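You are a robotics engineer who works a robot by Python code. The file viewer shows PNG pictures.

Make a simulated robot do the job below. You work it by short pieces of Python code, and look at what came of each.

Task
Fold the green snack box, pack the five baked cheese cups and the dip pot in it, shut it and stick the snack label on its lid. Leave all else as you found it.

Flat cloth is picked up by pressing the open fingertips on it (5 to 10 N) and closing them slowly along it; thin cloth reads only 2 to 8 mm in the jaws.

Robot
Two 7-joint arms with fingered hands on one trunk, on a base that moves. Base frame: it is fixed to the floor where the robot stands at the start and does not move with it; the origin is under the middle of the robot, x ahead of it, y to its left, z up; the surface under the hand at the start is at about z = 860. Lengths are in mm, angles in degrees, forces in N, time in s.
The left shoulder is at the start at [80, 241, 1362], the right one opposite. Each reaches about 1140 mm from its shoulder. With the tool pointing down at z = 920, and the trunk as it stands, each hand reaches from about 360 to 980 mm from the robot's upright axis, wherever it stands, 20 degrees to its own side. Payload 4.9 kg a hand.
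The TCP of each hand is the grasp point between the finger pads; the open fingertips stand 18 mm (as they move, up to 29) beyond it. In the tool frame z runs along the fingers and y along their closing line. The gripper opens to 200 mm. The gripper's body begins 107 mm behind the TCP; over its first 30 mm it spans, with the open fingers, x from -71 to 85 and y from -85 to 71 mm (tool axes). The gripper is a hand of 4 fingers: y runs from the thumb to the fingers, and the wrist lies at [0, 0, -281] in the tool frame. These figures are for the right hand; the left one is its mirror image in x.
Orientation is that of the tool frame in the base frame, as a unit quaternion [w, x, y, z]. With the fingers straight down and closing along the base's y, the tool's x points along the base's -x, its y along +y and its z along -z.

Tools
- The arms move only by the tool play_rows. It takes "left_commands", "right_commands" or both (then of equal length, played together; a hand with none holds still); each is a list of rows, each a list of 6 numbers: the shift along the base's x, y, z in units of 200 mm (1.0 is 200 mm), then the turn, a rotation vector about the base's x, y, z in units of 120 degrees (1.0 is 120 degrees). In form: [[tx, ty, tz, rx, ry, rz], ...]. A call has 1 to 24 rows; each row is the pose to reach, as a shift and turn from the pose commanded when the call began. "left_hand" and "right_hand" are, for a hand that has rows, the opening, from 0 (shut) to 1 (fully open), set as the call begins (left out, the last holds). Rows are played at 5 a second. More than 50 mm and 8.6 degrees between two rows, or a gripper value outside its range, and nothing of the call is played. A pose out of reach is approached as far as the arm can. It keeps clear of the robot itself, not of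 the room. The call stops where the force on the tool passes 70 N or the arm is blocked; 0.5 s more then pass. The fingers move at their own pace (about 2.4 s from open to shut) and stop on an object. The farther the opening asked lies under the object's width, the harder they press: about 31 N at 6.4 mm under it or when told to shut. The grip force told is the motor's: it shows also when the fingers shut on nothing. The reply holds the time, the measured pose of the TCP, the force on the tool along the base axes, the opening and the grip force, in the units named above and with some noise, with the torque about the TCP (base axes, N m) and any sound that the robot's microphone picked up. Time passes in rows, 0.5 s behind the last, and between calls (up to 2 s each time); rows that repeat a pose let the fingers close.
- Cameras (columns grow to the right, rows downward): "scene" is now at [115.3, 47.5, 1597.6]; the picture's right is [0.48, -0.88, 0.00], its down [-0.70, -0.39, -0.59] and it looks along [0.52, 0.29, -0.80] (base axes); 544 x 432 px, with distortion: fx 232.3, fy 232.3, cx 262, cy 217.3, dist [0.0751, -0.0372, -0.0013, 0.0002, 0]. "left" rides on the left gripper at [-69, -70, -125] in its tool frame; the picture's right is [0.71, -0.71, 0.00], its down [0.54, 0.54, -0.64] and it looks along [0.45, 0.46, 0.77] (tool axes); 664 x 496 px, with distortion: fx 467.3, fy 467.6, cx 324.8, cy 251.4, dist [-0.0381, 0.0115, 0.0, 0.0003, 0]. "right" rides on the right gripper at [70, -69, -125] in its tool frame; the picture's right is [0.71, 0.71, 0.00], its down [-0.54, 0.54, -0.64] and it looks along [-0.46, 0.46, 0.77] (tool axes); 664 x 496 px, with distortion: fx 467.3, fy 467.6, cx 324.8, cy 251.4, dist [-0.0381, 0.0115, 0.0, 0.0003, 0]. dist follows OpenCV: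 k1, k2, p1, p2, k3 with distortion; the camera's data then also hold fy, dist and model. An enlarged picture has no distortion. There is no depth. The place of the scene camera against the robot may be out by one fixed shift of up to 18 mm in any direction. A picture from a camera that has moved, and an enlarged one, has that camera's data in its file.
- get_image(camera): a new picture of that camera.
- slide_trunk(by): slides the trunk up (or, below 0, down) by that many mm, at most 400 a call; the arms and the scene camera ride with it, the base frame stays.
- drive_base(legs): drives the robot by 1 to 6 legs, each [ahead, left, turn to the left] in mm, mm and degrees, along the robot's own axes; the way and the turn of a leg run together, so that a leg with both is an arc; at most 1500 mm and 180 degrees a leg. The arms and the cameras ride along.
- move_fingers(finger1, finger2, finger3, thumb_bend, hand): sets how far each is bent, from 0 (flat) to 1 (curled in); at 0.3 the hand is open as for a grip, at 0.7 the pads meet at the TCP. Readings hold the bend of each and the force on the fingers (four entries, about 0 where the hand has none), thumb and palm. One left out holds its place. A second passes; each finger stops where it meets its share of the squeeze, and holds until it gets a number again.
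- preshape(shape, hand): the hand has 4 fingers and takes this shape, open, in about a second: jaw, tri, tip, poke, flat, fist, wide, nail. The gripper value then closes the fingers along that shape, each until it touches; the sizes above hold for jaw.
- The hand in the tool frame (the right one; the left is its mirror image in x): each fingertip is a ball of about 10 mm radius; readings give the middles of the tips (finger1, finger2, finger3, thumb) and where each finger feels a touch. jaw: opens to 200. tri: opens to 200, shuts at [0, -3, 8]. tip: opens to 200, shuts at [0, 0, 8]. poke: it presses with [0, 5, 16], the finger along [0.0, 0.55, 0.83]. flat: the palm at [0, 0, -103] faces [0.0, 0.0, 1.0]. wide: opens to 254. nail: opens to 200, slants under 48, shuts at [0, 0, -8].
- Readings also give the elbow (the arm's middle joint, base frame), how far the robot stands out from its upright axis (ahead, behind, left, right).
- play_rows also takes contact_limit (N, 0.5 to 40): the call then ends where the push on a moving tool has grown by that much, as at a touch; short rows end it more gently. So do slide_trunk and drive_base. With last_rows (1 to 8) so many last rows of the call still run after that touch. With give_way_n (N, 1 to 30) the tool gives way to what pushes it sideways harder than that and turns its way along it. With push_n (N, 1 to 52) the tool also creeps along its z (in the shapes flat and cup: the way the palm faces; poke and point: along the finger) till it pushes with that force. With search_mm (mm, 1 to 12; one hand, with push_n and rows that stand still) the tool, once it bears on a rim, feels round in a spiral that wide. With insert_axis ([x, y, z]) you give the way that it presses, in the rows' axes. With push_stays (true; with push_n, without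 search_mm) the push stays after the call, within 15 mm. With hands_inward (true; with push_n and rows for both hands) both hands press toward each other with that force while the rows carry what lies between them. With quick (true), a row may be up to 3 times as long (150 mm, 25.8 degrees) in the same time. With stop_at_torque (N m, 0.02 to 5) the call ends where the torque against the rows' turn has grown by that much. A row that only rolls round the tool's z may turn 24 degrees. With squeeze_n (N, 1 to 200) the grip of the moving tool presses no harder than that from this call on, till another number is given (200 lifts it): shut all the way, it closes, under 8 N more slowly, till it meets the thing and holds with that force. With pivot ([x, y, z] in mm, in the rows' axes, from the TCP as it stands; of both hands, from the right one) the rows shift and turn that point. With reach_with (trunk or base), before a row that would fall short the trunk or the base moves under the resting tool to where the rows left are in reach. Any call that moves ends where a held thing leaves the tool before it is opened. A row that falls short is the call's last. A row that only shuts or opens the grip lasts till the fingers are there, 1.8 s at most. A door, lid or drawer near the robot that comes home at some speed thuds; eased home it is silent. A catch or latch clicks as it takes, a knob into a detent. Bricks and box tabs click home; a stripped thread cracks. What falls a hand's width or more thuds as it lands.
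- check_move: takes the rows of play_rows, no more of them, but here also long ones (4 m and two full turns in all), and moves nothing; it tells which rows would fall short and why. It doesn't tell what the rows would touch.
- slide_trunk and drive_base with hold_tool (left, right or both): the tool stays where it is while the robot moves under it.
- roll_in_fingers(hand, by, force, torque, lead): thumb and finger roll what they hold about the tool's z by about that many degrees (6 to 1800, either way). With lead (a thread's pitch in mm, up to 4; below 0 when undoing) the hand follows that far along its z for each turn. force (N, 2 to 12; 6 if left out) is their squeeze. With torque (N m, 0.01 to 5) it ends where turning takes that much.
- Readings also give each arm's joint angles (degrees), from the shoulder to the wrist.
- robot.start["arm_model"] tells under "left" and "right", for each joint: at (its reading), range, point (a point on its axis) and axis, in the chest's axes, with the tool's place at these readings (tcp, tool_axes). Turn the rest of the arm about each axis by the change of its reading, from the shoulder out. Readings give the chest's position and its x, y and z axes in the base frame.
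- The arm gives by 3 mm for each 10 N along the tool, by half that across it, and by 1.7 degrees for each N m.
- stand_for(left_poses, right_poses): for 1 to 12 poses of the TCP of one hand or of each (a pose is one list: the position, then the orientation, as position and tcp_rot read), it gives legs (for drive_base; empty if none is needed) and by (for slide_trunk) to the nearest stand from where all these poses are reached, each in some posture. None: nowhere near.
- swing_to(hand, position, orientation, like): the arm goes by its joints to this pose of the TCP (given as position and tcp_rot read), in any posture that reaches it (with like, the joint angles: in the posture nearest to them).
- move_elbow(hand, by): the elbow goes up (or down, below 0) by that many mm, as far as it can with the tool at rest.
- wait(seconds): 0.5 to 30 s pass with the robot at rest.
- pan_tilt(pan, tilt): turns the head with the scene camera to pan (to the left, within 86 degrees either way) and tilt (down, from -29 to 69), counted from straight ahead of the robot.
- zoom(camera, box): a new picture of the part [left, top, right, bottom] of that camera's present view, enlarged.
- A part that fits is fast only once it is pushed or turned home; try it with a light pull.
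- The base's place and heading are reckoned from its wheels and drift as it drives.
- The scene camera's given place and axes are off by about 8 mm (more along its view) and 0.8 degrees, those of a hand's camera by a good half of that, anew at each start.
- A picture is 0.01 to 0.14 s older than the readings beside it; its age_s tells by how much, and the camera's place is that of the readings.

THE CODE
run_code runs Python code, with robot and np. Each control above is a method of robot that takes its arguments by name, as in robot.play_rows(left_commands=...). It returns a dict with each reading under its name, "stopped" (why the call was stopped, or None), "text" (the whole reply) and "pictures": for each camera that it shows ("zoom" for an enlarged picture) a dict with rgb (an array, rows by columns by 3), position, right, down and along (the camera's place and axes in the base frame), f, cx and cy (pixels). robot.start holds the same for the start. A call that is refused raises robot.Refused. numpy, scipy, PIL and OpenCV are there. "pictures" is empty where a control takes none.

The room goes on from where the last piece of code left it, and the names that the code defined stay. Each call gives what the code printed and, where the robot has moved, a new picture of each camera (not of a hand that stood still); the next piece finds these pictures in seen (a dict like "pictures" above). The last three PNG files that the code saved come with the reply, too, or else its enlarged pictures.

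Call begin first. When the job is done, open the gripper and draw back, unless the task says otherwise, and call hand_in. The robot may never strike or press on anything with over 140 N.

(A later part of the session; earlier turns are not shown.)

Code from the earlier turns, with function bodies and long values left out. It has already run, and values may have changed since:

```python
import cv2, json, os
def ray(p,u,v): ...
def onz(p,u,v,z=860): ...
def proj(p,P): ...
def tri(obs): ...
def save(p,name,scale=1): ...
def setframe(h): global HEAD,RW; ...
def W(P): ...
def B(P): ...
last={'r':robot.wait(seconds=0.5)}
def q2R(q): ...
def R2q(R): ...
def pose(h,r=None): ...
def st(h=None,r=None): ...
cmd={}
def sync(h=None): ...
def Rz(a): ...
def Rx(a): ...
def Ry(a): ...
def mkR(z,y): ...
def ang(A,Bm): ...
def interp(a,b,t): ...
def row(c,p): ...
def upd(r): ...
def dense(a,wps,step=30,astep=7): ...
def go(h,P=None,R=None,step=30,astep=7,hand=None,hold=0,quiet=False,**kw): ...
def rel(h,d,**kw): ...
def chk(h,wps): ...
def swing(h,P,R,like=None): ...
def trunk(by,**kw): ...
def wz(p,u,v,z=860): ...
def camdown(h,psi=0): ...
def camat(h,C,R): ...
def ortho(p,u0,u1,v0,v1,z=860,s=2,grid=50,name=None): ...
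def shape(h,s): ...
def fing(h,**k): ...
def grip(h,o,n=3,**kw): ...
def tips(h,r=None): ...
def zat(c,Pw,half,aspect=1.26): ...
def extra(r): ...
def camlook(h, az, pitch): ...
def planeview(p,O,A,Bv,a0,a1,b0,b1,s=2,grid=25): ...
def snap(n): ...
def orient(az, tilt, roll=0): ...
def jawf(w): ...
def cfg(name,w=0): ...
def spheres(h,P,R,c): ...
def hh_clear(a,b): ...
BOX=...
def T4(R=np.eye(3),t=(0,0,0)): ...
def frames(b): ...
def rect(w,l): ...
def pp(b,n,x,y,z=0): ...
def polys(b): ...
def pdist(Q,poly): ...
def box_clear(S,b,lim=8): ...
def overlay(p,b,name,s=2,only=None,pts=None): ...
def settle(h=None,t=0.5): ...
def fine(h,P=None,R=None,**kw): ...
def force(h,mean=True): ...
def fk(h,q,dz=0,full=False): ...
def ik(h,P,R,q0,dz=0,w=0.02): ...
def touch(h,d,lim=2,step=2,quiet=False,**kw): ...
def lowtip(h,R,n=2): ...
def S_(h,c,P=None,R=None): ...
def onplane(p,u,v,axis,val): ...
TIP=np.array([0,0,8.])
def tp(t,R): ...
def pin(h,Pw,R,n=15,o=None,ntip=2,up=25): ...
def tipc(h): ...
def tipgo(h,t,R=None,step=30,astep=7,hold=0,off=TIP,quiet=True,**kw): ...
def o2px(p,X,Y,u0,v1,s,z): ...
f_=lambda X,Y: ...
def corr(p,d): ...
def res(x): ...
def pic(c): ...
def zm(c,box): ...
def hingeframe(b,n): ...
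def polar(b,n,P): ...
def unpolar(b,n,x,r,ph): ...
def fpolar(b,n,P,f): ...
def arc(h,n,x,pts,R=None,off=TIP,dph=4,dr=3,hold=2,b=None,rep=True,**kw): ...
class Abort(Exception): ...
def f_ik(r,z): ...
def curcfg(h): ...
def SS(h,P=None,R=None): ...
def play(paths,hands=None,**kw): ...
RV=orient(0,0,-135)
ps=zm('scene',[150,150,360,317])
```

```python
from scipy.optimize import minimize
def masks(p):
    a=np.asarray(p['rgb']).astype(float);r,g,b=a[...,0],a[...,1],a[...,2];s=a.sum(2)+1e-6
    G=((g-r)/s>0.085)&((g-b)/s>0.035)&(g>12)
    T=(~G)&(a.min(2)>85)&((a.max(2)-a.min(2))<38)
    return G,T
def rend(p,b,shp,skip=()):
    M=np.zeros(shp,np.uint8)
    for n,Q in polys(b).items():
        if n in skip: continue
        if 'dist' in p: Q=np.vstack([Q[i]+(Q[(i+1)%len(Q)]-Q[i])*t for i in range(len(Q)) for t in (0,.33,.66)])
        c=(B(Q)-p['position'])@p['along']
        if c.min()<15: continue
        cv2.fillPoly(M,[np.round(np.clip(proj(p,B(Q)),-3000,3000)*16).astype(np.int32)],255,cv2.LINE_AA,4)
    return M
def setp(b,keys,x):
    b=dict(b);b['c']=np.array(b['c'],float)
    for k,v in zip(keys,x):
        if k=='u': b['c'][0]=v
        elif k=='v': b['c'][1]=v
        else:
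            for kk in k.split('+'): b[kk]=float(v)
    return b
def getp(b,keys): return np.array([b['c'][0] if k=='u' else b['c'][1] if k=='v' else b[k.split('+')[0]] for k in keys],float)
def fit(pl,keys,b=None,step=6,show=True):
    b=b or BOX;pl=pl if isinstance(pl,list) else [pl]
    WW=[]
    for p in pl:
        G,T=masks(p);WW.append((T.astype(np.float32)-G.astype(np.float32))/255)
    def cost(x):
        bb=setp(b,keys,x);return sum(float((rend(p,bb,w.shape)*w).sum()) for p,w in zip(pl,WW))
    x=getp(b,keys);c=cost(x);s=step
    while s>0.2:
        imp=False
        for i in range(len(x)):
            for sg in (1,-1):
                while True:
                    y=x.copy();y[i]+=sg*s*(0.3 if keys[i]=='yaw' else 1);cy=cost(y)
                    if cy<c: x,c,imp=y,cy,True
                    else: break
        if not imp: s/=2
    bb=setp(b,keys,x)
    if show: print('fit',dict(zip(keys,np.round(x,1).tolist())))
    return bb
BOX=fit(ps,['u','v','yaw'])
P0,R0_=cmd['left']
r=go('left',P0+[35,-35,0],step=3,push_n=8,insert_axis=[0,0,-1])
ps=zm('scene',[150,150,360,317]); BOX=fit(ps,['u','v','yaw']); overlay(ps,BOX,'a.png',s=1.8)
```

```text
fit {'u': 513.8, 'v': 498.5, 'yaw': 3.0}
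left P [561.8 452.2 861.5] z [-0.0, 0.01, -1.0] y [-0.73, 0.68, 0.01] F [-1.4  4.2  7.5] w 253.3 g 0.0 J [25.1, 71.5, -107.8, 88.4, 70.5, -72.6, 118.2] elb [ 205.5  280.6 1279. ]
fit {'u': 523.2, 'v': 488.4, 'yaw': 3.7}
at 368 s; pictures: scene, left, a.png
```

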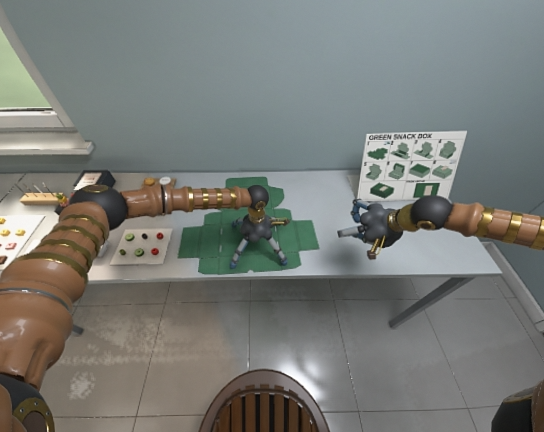

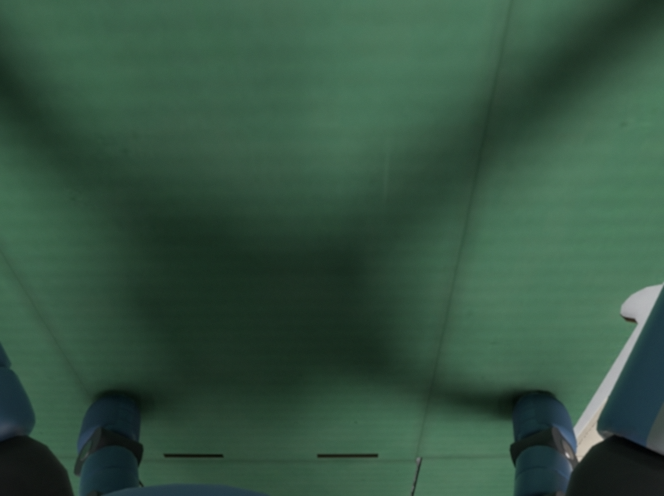

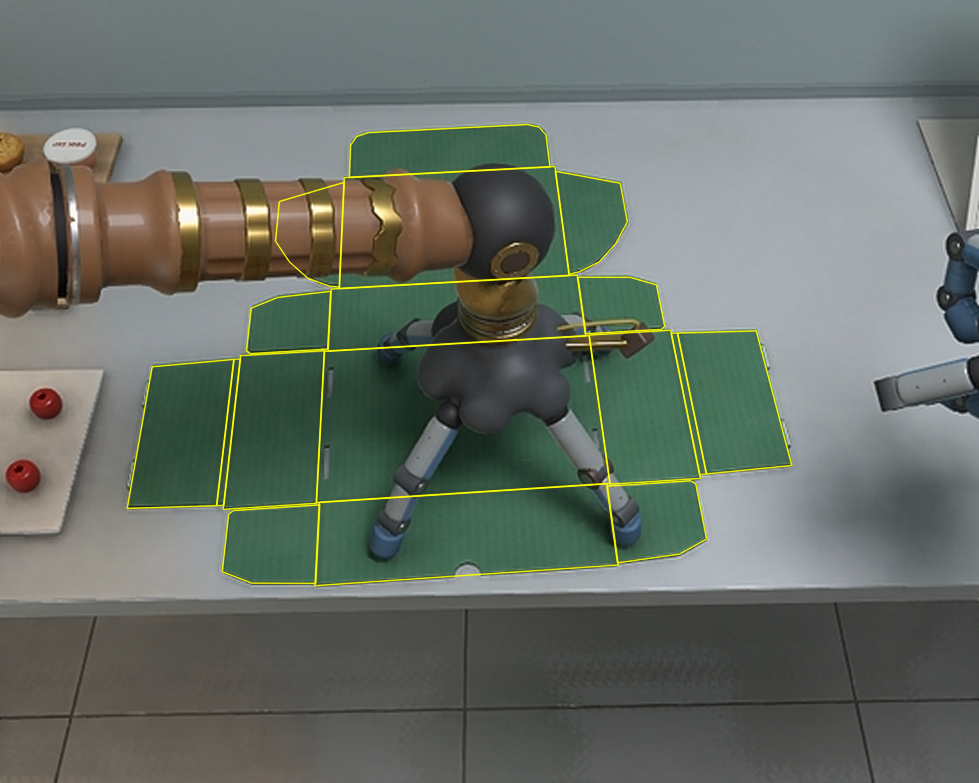

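```python
sync('left'); rel('left',[-40,40,90],quiet=True); shape('left','jaw'); settle(t=1); shape('left','poke'); settle(t=1); print(last['r']['left_fingertips'])
RLp=orient(10,15,0); RRp=orient(170,15,0)
tL=pp(BOX,'base',-220,102,0); tR=pp(BOX,'base',250,100,0); tL[2]=tR[2]=880
print(tL,tR)
print(chk('left',[(tp(tL+[0,0,80],RLp),RLp),(tp(tL,RLp),RLp),(tp(tL+[70,-75,-10],RLp),RLp)]))
print(chk('right',[(tp(tR+[0,0,80],RRp),RRp),(tp(tR,RRp),RRp),(tp(tR+[70,-90,-10],RRp),RRp)]))
tipgo('left',tL+[0,0,80],RLp); tipgo('left',tL); fine('left',tp(tL-[0,0,3],RLp),quiet=True); touch('left',[0,0,-12],lim=1.5,step=1)
tipgo('right',tR+[0,0,80],RRp); tipgo('right',tR); fine('right',tp(tR-[0,0,3],RRp),quiet=True); touch('right',[0,0,-12],lim=1.5,step=1)
ps=zm('scene',[150,150,360,317]); overlay(ps,BOX,'a.png',s=1.8,pts=[tips('left')[3],tips('right')[3]])
```

```text
[[-34.0, 0.3, -38.6], [-0.2, 34.5, -37.6], [33.9, -0.3, -38.6], [-0.5, 0.4, 7.4]]
[297. 576. 880.] [766.2 604.3 880. ]
every row is in reach
left fingertips at the last pose, as now bent (base frame): [[585.0, 62.0, 912.0], [632.0, 70.0, 919.0], [625.0, 117.0, 912.0], [614.0, 83.0, 866.0]]
every row is in reach
right fingertips at the last pose, as now bent (base frame): [[931.0, -276.0, 912.0], [940.0, -229.0, 922.0], [987.0, -238.0, 913.0], [952.0, -246.0, 868.0]]
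  >> stopped in row 10 (left hand): the force on the tool changed by as much as was asked; the commanded pose now lies on the row's line, as far along as the tool got
left stop True P [298.2 574.2 878.2] F [0.4 0.1 0.9] 
 tips [[294.3, 539.0, 915.5], [321.2, 578.0, 923.6], [282.0, 605.7, 915.4], [300.6, 574.1, 871.2]] [0.0, 0.1, 0.2, 0.1, 1.0, 0.0]
  >> stopped in row 7 (right hand): the force on the tool changed by as much as was asked; the commanded pose now lies on the row's line, as far along as the tool got
right stop True P [767.3 604.2 878.4] F [ 0.4 -0.1  2. ] 
 tips [[770.6, 569.0, 914.6], [744.6, 608.9, 923.9], [782.8, 635.5, 916.0], [765.4, 604.3, 870.5]] [0.0, 0.0, 0.0, 0.0, 1.9, 0.0]
at 392 s; pictures: scene, right, left, a.png
```

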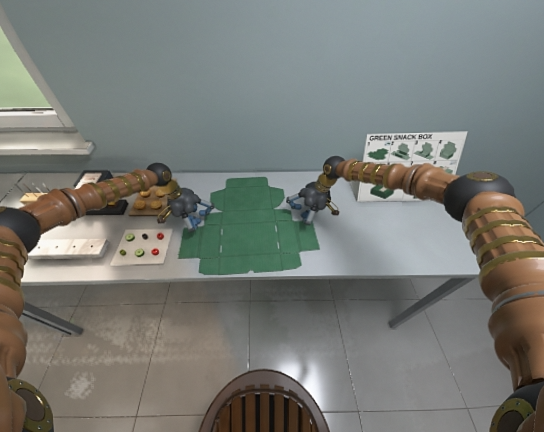

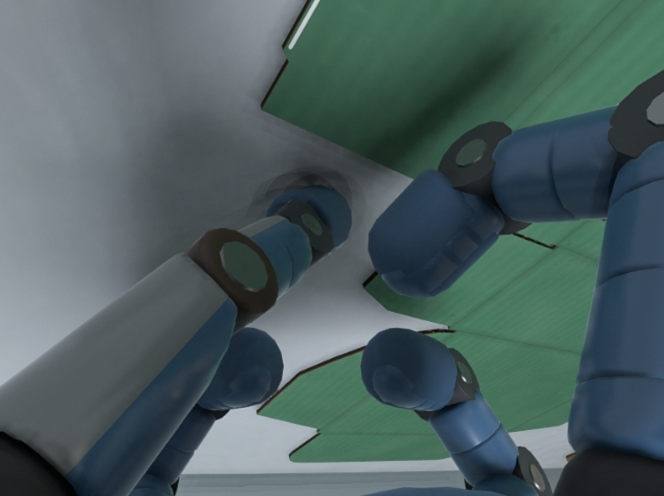

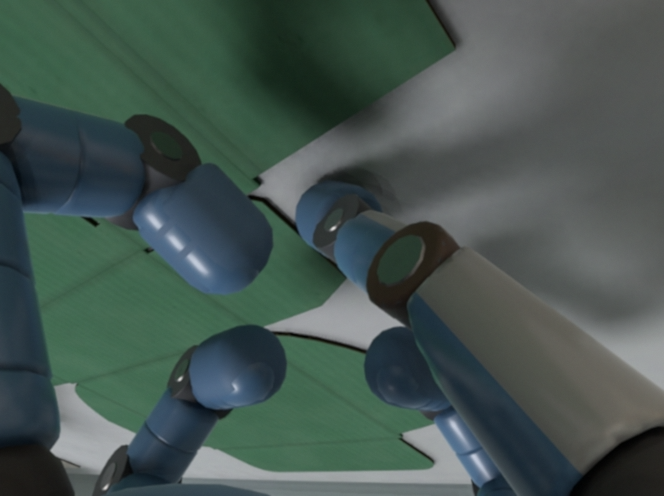

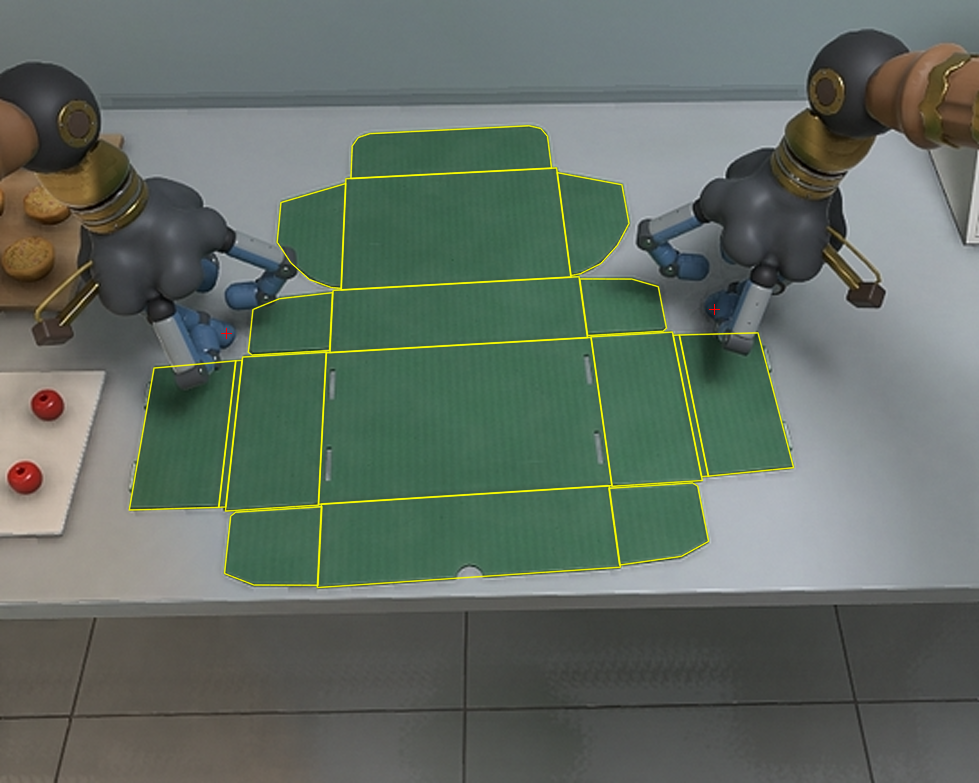

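```python
zl=tipc('left')[2];zr=tipc('right')[2]
a=pp(BOX,'base',-208.5,86.5);b_=pp(BOX,'base',250,84.5)
def tippath(h,wps,step=5,off=TIP):
    a=(cmd[h][0]+cmd[h][1]@off,cmd[h][1]); return [(p-r@off,r) for p,r in dense(a,[(w,None) if not isinstance(w,tuple) else w for w in wps],step)]
play({'left':tippath('left',[[a[0],a[1],zl]],3),'right':tippath('right',[[b_[0],b_[1],zr]],3)})
def lin(h,t,n,off=TIP):
    t0=cmd[h][0]+cmd[h][1]@off;R=cmd[h][1];return [(t0+(np.array(t)-t0)*(i+1)/n-R@off,R) for i in range(n)]
r=play({'left':lin('left',[381.5,501.5,zl],22),'right':lin('right',[840,499.5,zr],22)}); print(force('left'),force('right'),tips('left')[3],tips('right')[3])
play({'left':lin('left',[365,515,960],5),'right':lin('right',[850,515,960],5)})
ps=zm('scene',[160,160,380,335]); BOX=fit(ps,['u','v','yaw'],dict(BOX,c=np.array([590.,415]),yaw=0)); overlay(ps,BOX,'a.png',s=1.8)
```

```text
[-0.9  0.6  1.4] [ 0.2 -0.5  1.4] [379.3 502.9 872.4] [840.6 498.9 870.5]
fit {'u': 587.0, 'v': 419.5, 'yaw': 0.0}
at 401 s; pictures: scene, right, left, a.png
```

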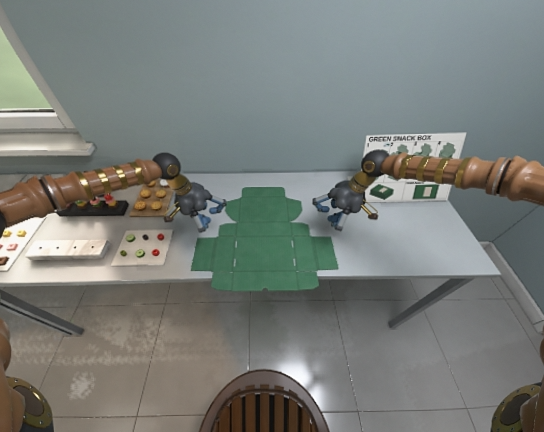

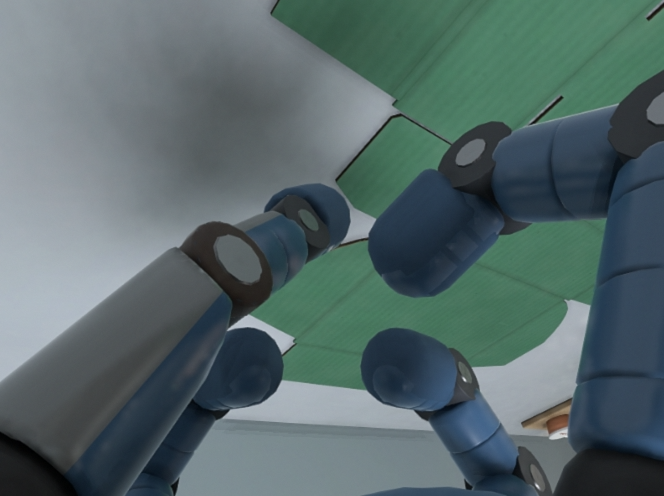

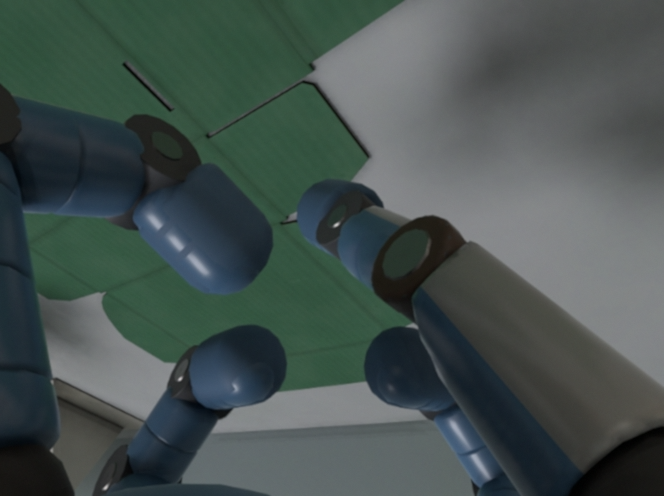

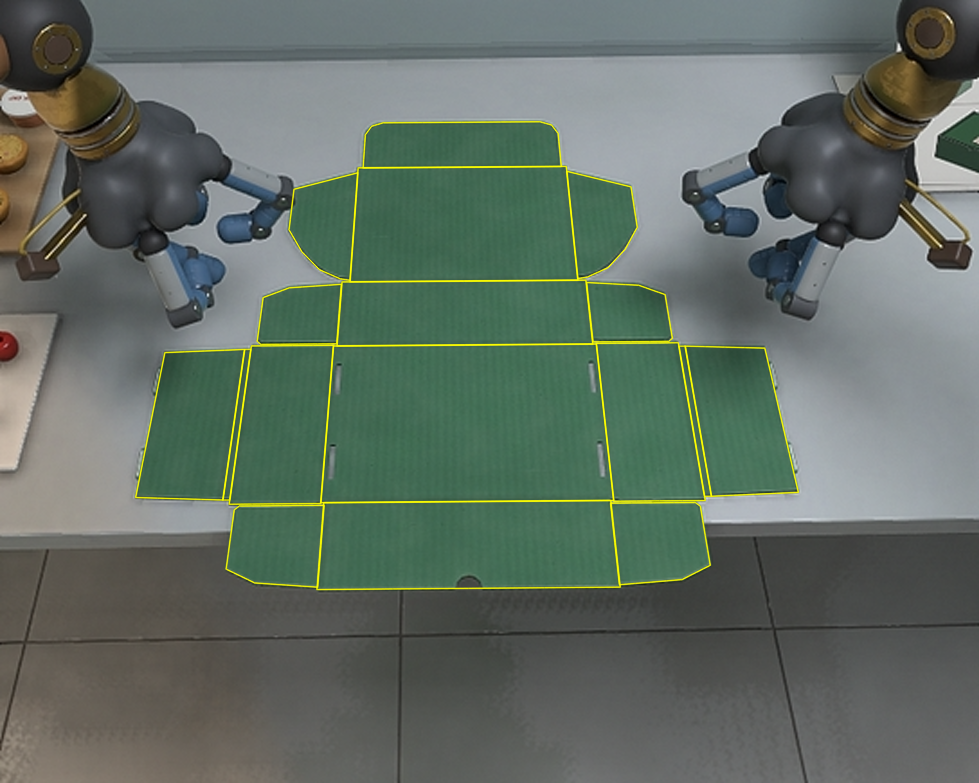

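```python
def simarc(h,n,x,pts,b=None,other=None,c=None,off=TIP,lim=6,rad=11.5):
    b=b or BOX;c=c or curcfg(h);wps=[]
    for r_,ph,R in pts:
        t=unpolar(b,n,x,r_,ph);P=t-R@off;wps.append((P,R));bb=dict(b);bb[n]=max(b[n],ph+np.degrees(np.arcsin(min(1,rad/r_))))
        S=spheres(h,P,R,c);print(' ',r_,ph,round(bb[n]),t,box_clear(S,bb,lim),(hh_clear(S,other),box_clear(other,bb,lim)) if other else '')
    print(chk(h,wps).split('\n')[0]);return wps
tipgo('left',[420,470,1020],orient(0,30,-60)); shape('left','jaw'); grip('left',0.2,10)
RL=orient(0,45,-135); PL=np.array([600,462,874.])-lowtip('left',RL); SL=spheres('left',PL,RL,cfg('jaw',40))
Ra=orient(110,52,0);Rb=orient(110,30,0)
w=simarc('right','front',-35,[(105,-10,Ra),(64,-16,Ra),(64,0,Ra),(64,30,Ra),(64,60,Rb),(64,90,Rb),(64,110,Rb),(64,125,Rb),(64,135,Rb)],other=SL)
```

```text
105 -10 0 [622.  234.3 843.3] {} ((np.float64(157.9), 'f2p', 'thp'), {'base': (-0.0, 'f2d'), 'table': (3.0, 'f2d')})
  64 -16 0 [622.  276.2 843.9] {'front': (-5.6, 'f3m'), 'efr': (3.0, 'f3m')} ((np.float64(116.2), 'f2p', 'thp'), {'base': (-0.0, 'f2d'), 'table': (3.0, 'f2d')})
  64 0 10 [622.  273.8 861.5] {'front': (-1.7, 'f3m')} ((np.float64(118.5), 'f2m', 'thp'), {'base': (-0.0, 'f2d'), 'table': (3.0, 'f2d')})
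  64 30 40 [622.  282.3 893.5] {'front': (-2.9, 'f3m')} ((np.float64(110.0), 'f2m', 'thp'), {'base': (-0.0, 'f2d'), 'table': (3.0, 'f2d')})
  64 60 70 [622.  305.8 916.9] {'front': (-0.7, 'thd')} ((np.float64(60.6), 'f2m', 'thp'), {'base': (-0.0, 'f2d'), 'table': (3.0, 'f2d')})
  64 90 100 [622.  337.8 925.5] {'front': (-0.8, 'thd')} ((np.float64(35.6), 'f2m', 'thp'), {'base': (-0.0, 'f2d'), 'table': (3.0, 'f2d')})
  64 110 120 [622.  359.6 921.6] {'front': (-0.9, 'thd')} ((np.float64(15.1), 'f2m', 'thp'), {'base': (-0.0, 'f2d'), 'table': (3.0, 'f2d')})
  64 125 135 [622.  374.5 913.9] {'front': (-1.0, 'thd')} ((np.float64(0.3), 'f2m', 'thp'), {'base': (-0.0, 'f2d'), 'table': (3.0, 'f2d')})
  64 135 145 [622.  383.  906.8] {'front': (-1.1, 'thd')} ((np.float64(-9.7), 'f2m', 'thp'), {'base': (-0.0, 'f2d'), 'front': (4.7, 'f3p'), 'table': (3.0, 'f2d')})
right hand would fall short: row 1 (row 1: joint 3 at its end (1 is at the shoulder); short by 39.0 mm and 7.0 degrees; another posture of the arm reaches the last pose; with reach_with the robot looks for a place from which the rows are in reach)
at 410 s; pictures: scene, left
```

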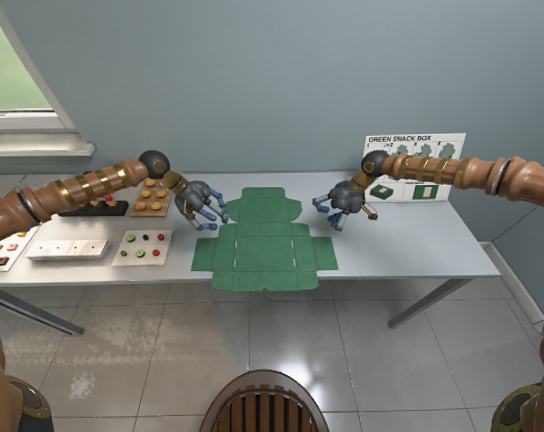

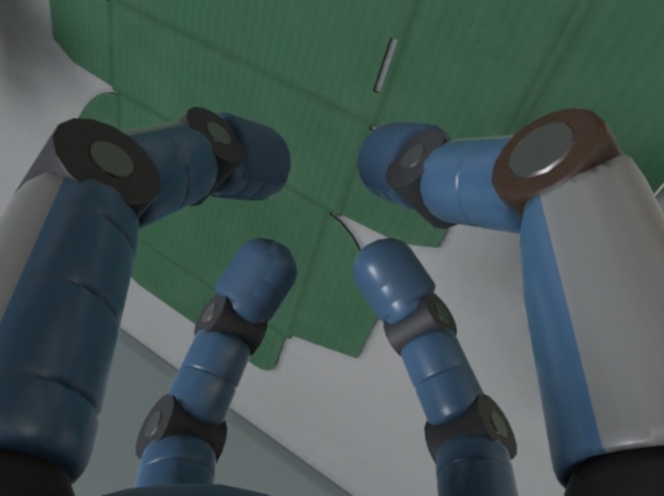

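```python
trunk(-130,hold_tool='both'); settle(); sync(); st()
PL=np.array([570,462,874.])-lowtip('left',RL); SL=spheres('left',PL,RL,cfg('jaw',40))
Ra=orient(98,48,0);Rb=orient(105,40,0)
Rmid=orient(130,35,0)
print(chk('right',[(tp([780,330,980],Rmid),Rmid),(tp([650,235,920],Ra),Ra),(tp([640,235,843],Ra),Ra)]).split('\n')[0])
w=simarc('right','front',-50,[(105,-10,Ra),(70,-13,Ra),(68,0,Ra),(66,30,Ra),(64,60,Rb),(64,90,Rb),(64,110,Rb),(64,125,Rb),(64,135,Rb)],other=SL)
print(chk('left',[(PL+[0,0,30],RL),(PL,RL)]).split('\n')[0])
```

```text
left P [ 412.5  470.7 1027.4] z [0.5, 0.0, -0.87] y [0.43, 0.87, 0.25] F [-1.  -0.8 -0.2] w 39.9 g 0.1 J [58.0, 85.2, -91.0, 105.2, 105.6, -67.9, 14.7] elb [ -11.7  161.4 1281.3]
right P [852.7 513.1 968.2] z [-0.26, 0.05, -0.96] y [-0.95, 0.17, 0.26] F [ 0.2  0.4 -0.4] w 0.1 g 0.0 J [51.6, 96.5, -105.7, 95.2, 106.1, -62.2, -43.5] elb [1150.4  164.3 1355.4]
right hand would fall short: row 2, 3 (row 2: joint 4 at its end (1 is at the shoulder); short by 148.0 mm and 29.0 degrees; another posture of the arm reaches the last pose; with reach_with the robot looks for a place from which the rows are in reach)
  105 -10 0 [637.  234.3 843.3] {} ((np.float64(160.3), 'f2p', 'thp'), {'base': (0.5, 'f2d'), 'table': (3.5, 'f2d')})
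  70 -13 0 [637.  269.5 845.8] {'front': (2.2, 'thd')} ((np.float64(127.5), 'f2p', 'thp'), {'base': (0.5, 'f2d'), 'table': (3.5, 'f2d')})
  68 0 10 [637.  269.8 861.5] {'front': (-0.7, 'thd')} ((np.float64(127.4), 'f2p', 'thp'), {'base': (0.5, 'f2d'), 'table': (3.5, 'f2d')})
  66 30 40 [637.  280.6 894.5] {'front': (-0.7, 'thd')} ((np.float64(119.8), 'f2m', 'thp'), {'base': (0.5, 'f2d'), 'table': (3.5, 'f2d')})
  64 60 70 [637.  305.8 916.9] {'front': (-0.8, 'thd')} ((np.float64(90.5), 'f2m', 'thp'), {'base': (0.5, 'f2d'), 'table': (3.5, 'f2d')})
  64 90 100 [637.  337.8 925.5] {'front': (-0.9, 'thd')} ((np.float64(67.9), 'f2m', 'thp'), {'base': (0.5, 'f2d'), 'table': (3.5, 'f2d')})
  64 110 120 [637.  359.6 921.6] {'front': (-1.0, 'thd')} ((np.float64(52.9), 'f2m', 'thp'), {'base': (0.5, 'f2d'), 'table': (3.5, 'f2d')})
  64 125 135 [637.  374.5 913.9] {'front': (-1.1, 'thd')} ((np.float64(43.5), 'f2m', 'thp'), {'base': (0.5, 'f2d'), 'table': (3.5, 'f2d')})
  64 135 145 [637.  383.  906.8] {'front': (-1.1, 'thd')} ((np.float64(38.9), 'f2m', 'thp'), {'base': (0.5, 'f2d'), 'front': (5.3, 'f3p'), 'table': (3.5, 'f2d')})
every row is in reach
every row is in reach
at 413 s; pictures: scene
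```

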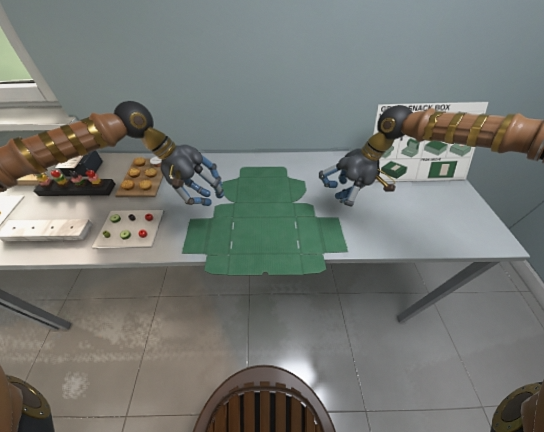

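```python
def drive(legs,**kw):
    r=upd(robot.drive_base(legs=legs,**kw)); extra(r); settle(); sync(); print('base',W(list(r['robot x, y, heading'][:2])+[0]),r['robot x, y, heading'][2]); return r
drive([[-90,0,0]])
ps=zm('scene',[170,140,365,295]); BOX=fit(ps,['u','v','yaw'])
t=chk('right',[(tp([780,300,980],Rmid),Rmid),(tp([650,225,920],Ra),Ra),(tp([640,225,843],Ra),Ra)]+w).split('\n')[0];print(t)
t2=chk('left',[(PL+[0,0,30],RL),(PL,RL)]).split('\n')[0];print(t2)
if t.startswith('every') and t2.startswith('every'):
    pin('left',[570,462,874],RL,n=20)
    tipgo('right',[780,300,980],Rmid); tipgo('right',[650,225,920],Ra); tipgo('right',unpolar(BOX,'front',-50,105,-10),Ra)
    fine('right',tp(unpolar(BOX,'front',-50,105,-10),Ra))
    tipgo('right',unpolar(BOX,'front',-50,70,-15),step=5,hold=1,quiet=False,contact_limit=3)
```

```text
base [ 573.1 -296.4    0. ] 42.3
fit {'u': 587.0, 'v': 419.9, 'yaw': 0.0}
every row is in reach
every row is in reach
  >> stopped in row 8 (left hand): the force on the tool changed by as much as was asked; the commanded pose now lies on the row's line, as far along as the tool got
pinned [[571.2, 484.3, 872.6], [573.0, 441.8, 873.5]] [-2.3 -0.1 17.2]
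right P [637.8 230.2 849.1] z [-0.1, 0.73, -0.67] y [-0.09, 0.67, 0.74] F [ 0.5 -0.2 -0.3] w 0.1 g 0.1 J [51.1, 56.3, -126.4, 136.5, -5.3, -89.0, 84.4] elb [1081.2   21.5 1043.2]
  >> stopped in row 9 (right hand): the force on the tool changed by as much as was asked; the commanded pose now lies on the row's line, as far along as the tool got
[637.4 267.2 843. ] [ 0.4 -1.1  2.2]
at 432 s; pictures: scene, right, left, 430_zoom.png
```

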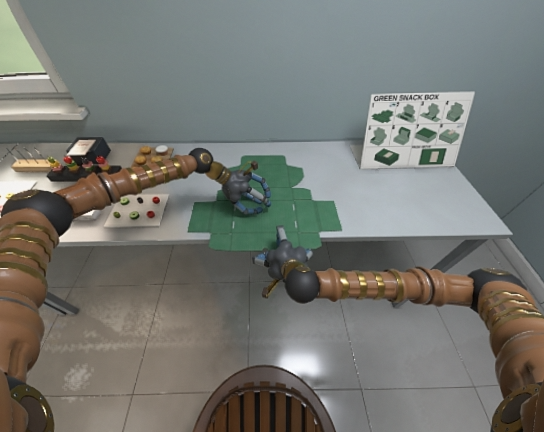

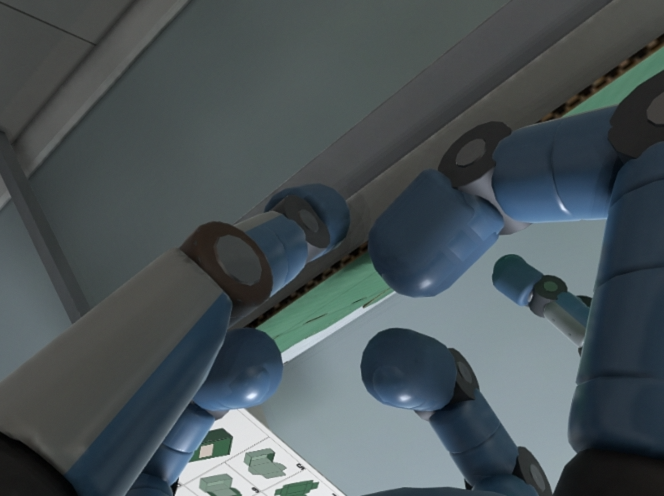

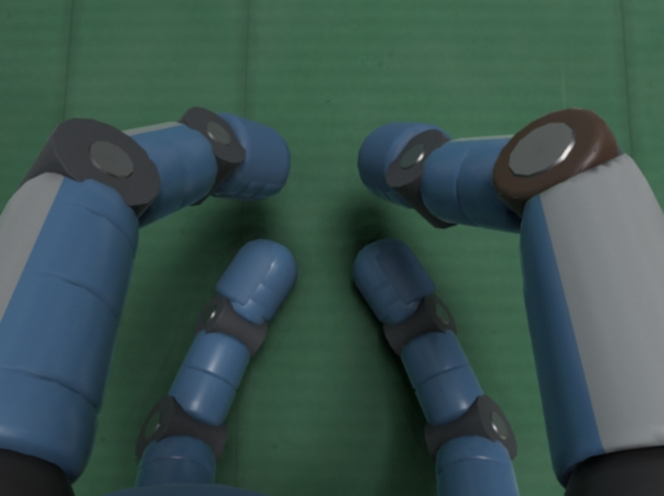

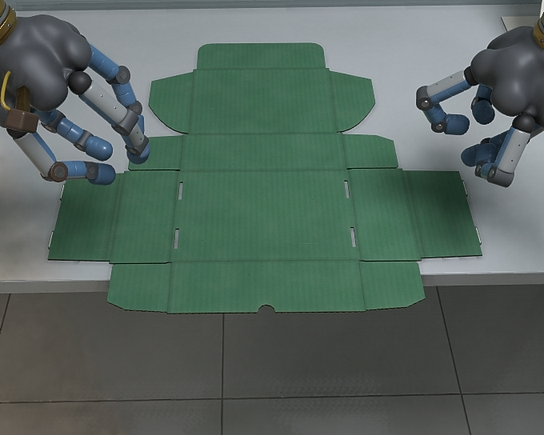

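```python
for r_,ph,R in [(71,-8,Ra),(69,0,Ra),(68,8,Ra),(67,18,Ra),(66,30,Ra),(64,45,Ra),(64,60,Rb),(64,75,Rb),(64,90,Rb)]:
    arc('right','front',-50,[(r_,ph,R)],hold=3)
ps=zm('scene',[170,140,365,295]); b=fit(ps,['u','v','yaw','front'],dict(BOX,front=100)); overlay(ps,b,'a.png',s=1.8)
```

```text
pol [-49.9  70.   -9.2] f(x,r,t) [-0.3  0.2 -0.9] other [ 1.3 -0.6 21. ] 
pol [-49.7  70.    0.6] f(x,r,t) [-0.5 -0.1 -2. ] other [ 1.1 -0.4 20.9] 
pol [-48.2  67.4   6. ] f(x,r,t) [-0.3  1.5 -3.4] other [ 1.3  0.2 20.4] 
pol [-48.4  66.3  18.3] f(x,r,t) [ 0.2  1.7 -5. ] other [ 1.3  0.1 20.7] 
pol [-49.9  65.6  28.8] f(x,r,t) [ 0.   1.  -5.2] other [ 1.1  0.7 20.7] 
pol [-47.8  64.1  44.4] f(x,r,t) [-0.5 -0.8 -5.4] other [ 1.2  1.2 20.6] 
pol [-48.9  63.4  60.6] f(x,r,t) [-0.5 -2.2 -4.9] other [ 1.7  1.8 19.3] 
pol [-49.1  65.2  76.3] f(x,r,t) [-0.  -1.9 -4.1] other [ 1.9  1.3 18.9] 
pol [-49.1  65.2  90.2] f(x,r,t) [-0.2 -0.5 -4. ] other [ 1.1  0.9 20.1] 
fit {'u': 586.6, 'v': 420.2, 'yaw': 0.0, 'front': 106.8}
at 447 s; pictures: scene, right, a.png
```

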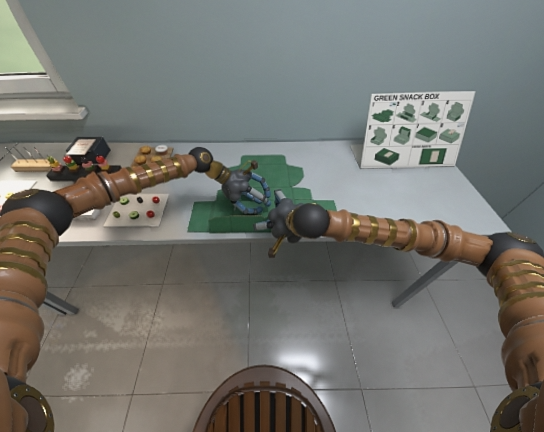

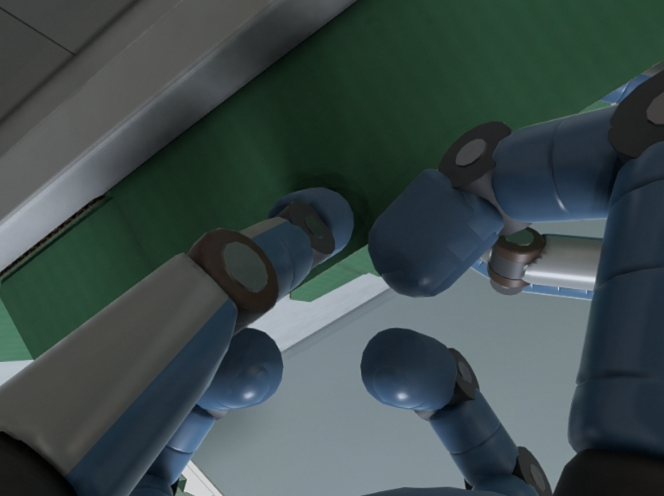

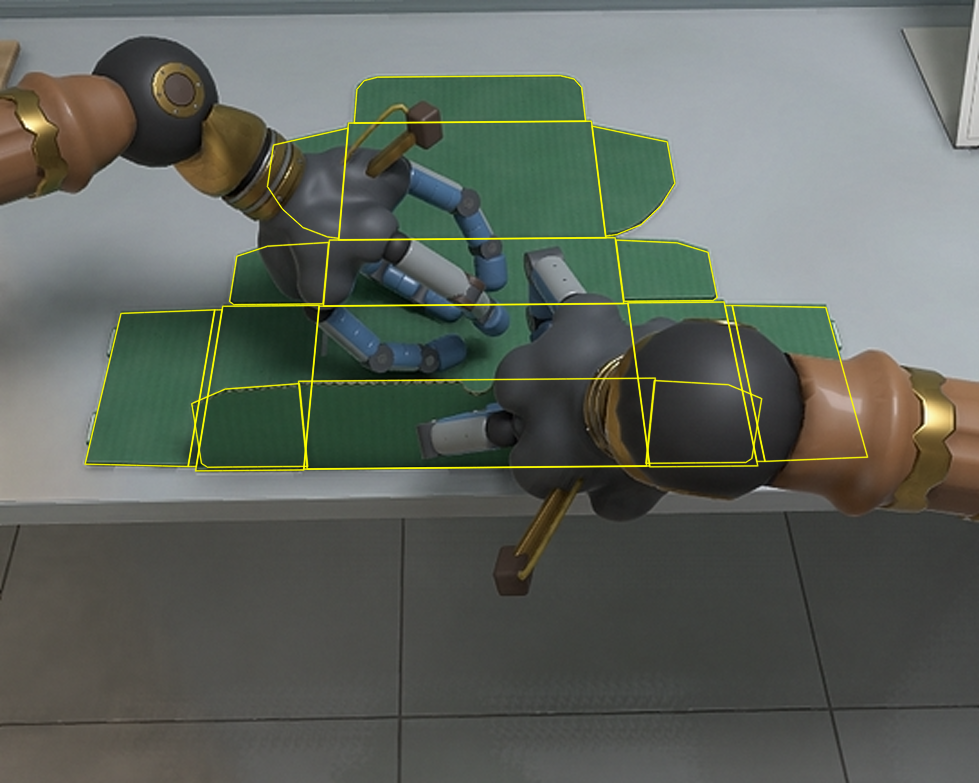

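```python
for ph in (80,70,60,50,40):
    arc('right','front',-50,[(64,ph)],hold=3)
ps=zm('scene',[200,170,330,273]); overlay(ps,dict(BOX,front=70),'a.png',s=1.8)
```

```text
pol [-48.1  67.   80.6] f(x,r,t) [-0.5  1.1 -1.7] other [ 1.   0.9 20.1] 
pol [-48.7  63.6  70.6] f(x,r,t) [ 0.1  0.3 -1.3] other [ 1.6  1.  20.2] 
pol [-48.9  65.1  61.8] f(x,r,t) [ 0.   0.5 -0.5] other [ 1.5  1.3 20. ] 
pol [-50.8  64.4  51.1] f(x,r,t) [0.  0.1 0. ] other [ 1.1  1.7 20.7] 
pol [-49.4  64.2  39.9] f(x,r,t) [-0.3 -0.3 -0.3] other [ 1.5  1.5 20.2]
at 455 s; pictures: scene, right, a.png
```

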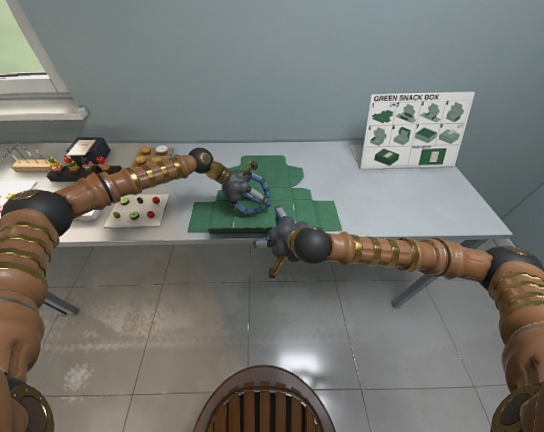

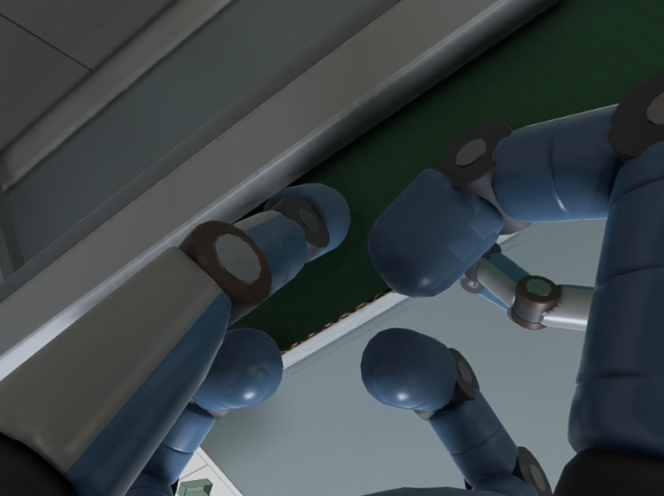

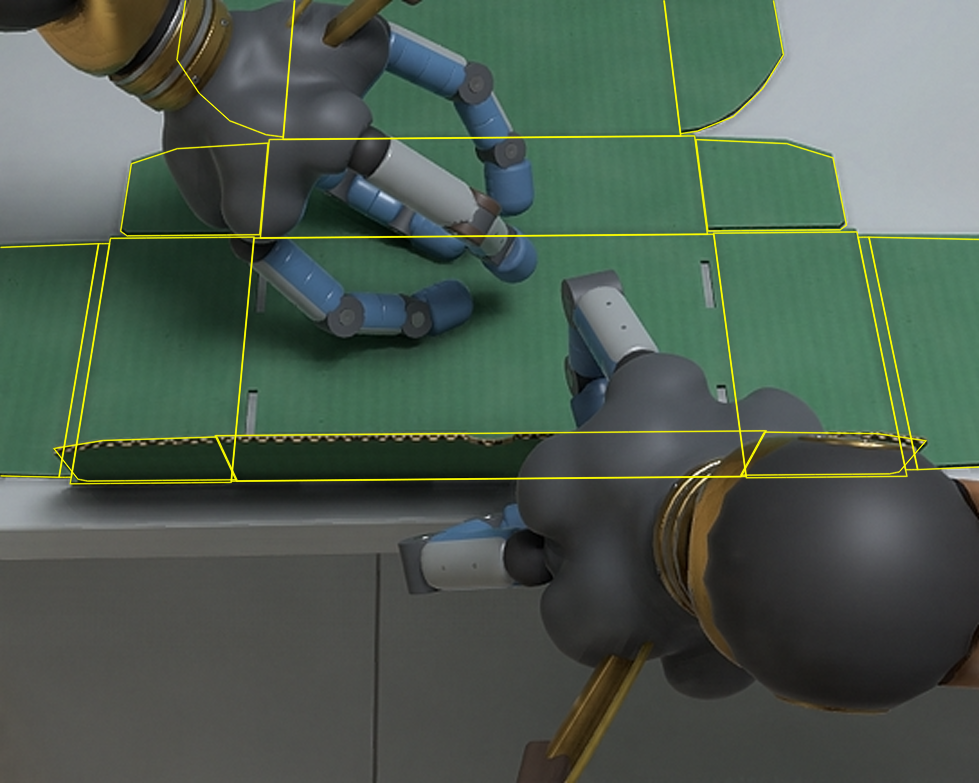

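```python
def fitang(p,n,b=None):  # helper: angle from a picked pixel on the panel's free edge
    pass
arc('right','front',-50,[(64,90)],hold=1)
arc('right','front',-50,[(64,105)],hold=2)
arc('right','front',-50,[(64,118)],hold=8)
arc('right','front',-50,[(64,55)],hold=3)
ps=zm('scene',[200,170,330,273]); overlay(ps,dict(BOX,front=90),'a.png',s=1.8)
```

```text
pol [-49.   66.5  89.7] f(x,r,t) [-0.1  0.3 -3.7] other [ 1.1  1.9 21.4] 
pol [-48.9  66.4 103.6] f(x,r,t) [-0.3 -0.4 -3.8] other [ 1.8  0.7 19.6] 
pol [-49.6  67.3 116.5] f(x,r,t) [ 0.6  0.  -4. ] other [ 1.5  1.  19.8] 
pol [-49.2  64.   55.8] f(x,r,t) [-0.2 -0.  -0.1] other [ 2.2  0.9 19.8]
at 466 s; pictures: scene, right, a.png
```

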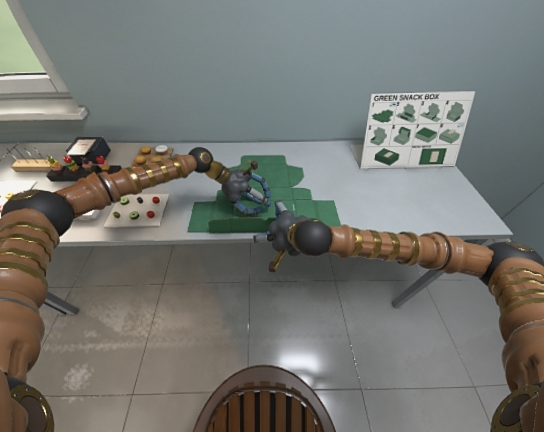

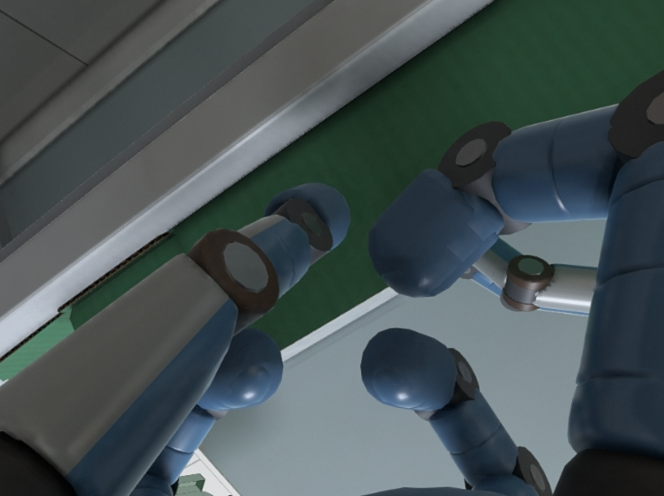

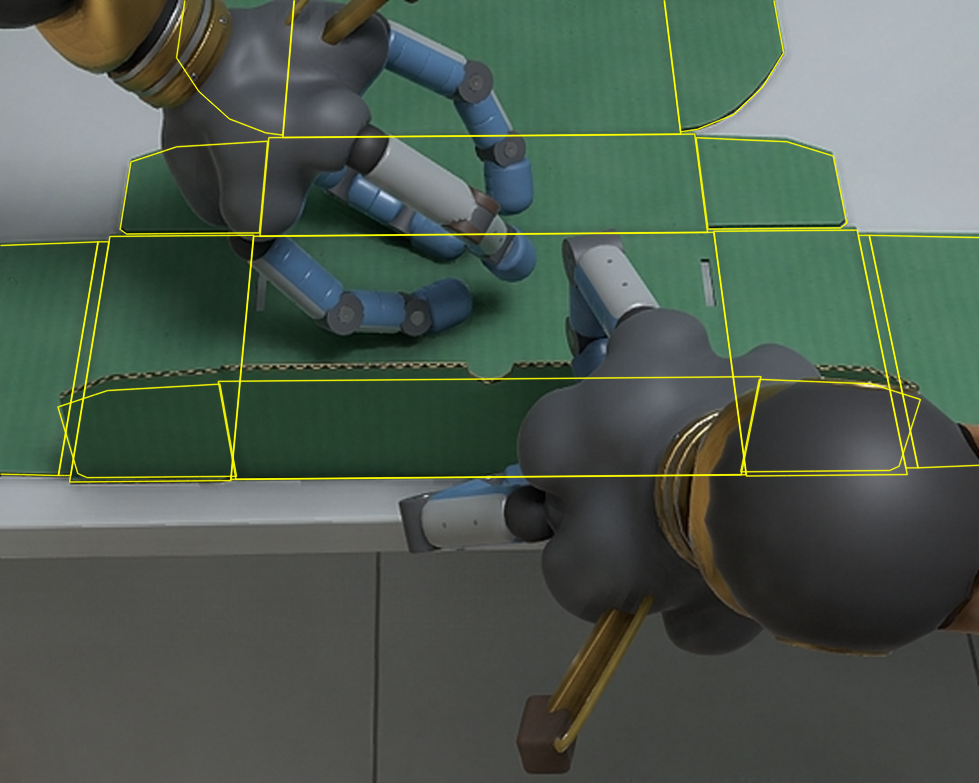

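```python
BOX['front']=96
tipgo('right',[700,270,990],Rb); tipgo('right',[850,300,1020],orient(150,35,0))
sync('left'); rel('left',[0,0,15],quiet=True); rel('left',[-40,-10,130],quiet=True)
trunk(110); drive([[160,0,0]]); st()
ps=zm('scene',[150,160,380,343]); BOX=fit(ps,['u','v','yaw']); overlay(ps,BOX,'a.png',s=1.8)
for x,y,tilt,az in ((-95,-20,60,0),(-95,-22,55,5),(-80,-22,55,5),(-110,-22,60,5)):
    R=orient(az,tilt,-135); c=cfg('jaw',0); t=np.array([[-10,0,8],[0,10,8],[10,0,8],[0,-10,8]])@R.T; lo=t[np.argsort(t[:,2])[:2]].mean(0)
    S=spheres('left',pp(BOX,'base',x,y,12.5)-lo,R,c); print(x,y,tilt,box_clear(S,dict(BOX,back=128,lid=-15),12))
```

```text
base [ 577.3 -133.1    0. ] 42.0
left P [ 545.8  616.8 1140.9] z [0.71, 0.0, -0.7] y [-0.5, 0.71, -0.5] F [-0.3  1.1  0.2] w 40.1 g 0.1 J [45.1, 82.6, -93.2, 91.1, 117.5, -55.4, 80.9] elb [  62.3  305.  1369.6]
right P [ 858.2  461.3 1138.5] z [-0.5, 0.29, -0.82] y [-0.71, 0.41, 0.58] F [-0.1 -0.6  0.2] w 0.1 g 0.0 J [79.0, 88.1, -97.1, 124.9, 95.5, -51.6, -20.0] elb [1255.7   50.1 1409.6]
fit {'u': 588.9, 'v': 419.5, 'yaw': 0.1}
-95 -20 60 {'base': (-0.0, 'f2d'), 'front': (9.6, 'thp'), 'lid': (5.1, 'f1p'), 'efl': (-0.3, 'palm'), 'dl': (-24.3, 'cam'), 'sl': (5.3, 'f2m'), 'table': (3.0, 'f2d')}
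-95 -22 55 {'base': (-0.0, 'f2d'), 'front': (4.7, 'thp'), 'lid': (6.6, 'f1p'), 'efl': (-5.9, 'f3p'), 'dl': (-20.0, 'palm'), 'sl': (8.1, 'f2m'), 'table': (3.0, 'f2d')}
-80 -22 55 {'base': (-0.0, 'f2d'), 'front': (4.7, 'thp'), 'lid': (-6.1, 'cam'), 'tuck': (4.8, 'cam'), 'efl': (-10.7, 'palm'), 'dl': (-21.2, 'palm'), 'sl': (9.6, 'f2m'), 'table': (3.0, 'f2d')}
-110 -22 60 {'base': (-0.0, 'f2d'), 'front': (9.0, 'thp'), 'efl': (-1.7, 'f3p'), 'dl': (-14.0, 'cam'), 'sl': (3.3, 'f2d'), 'table': (3.0, 'f2d')}
at 477 s; pictures: scene, right, left, a.png
```

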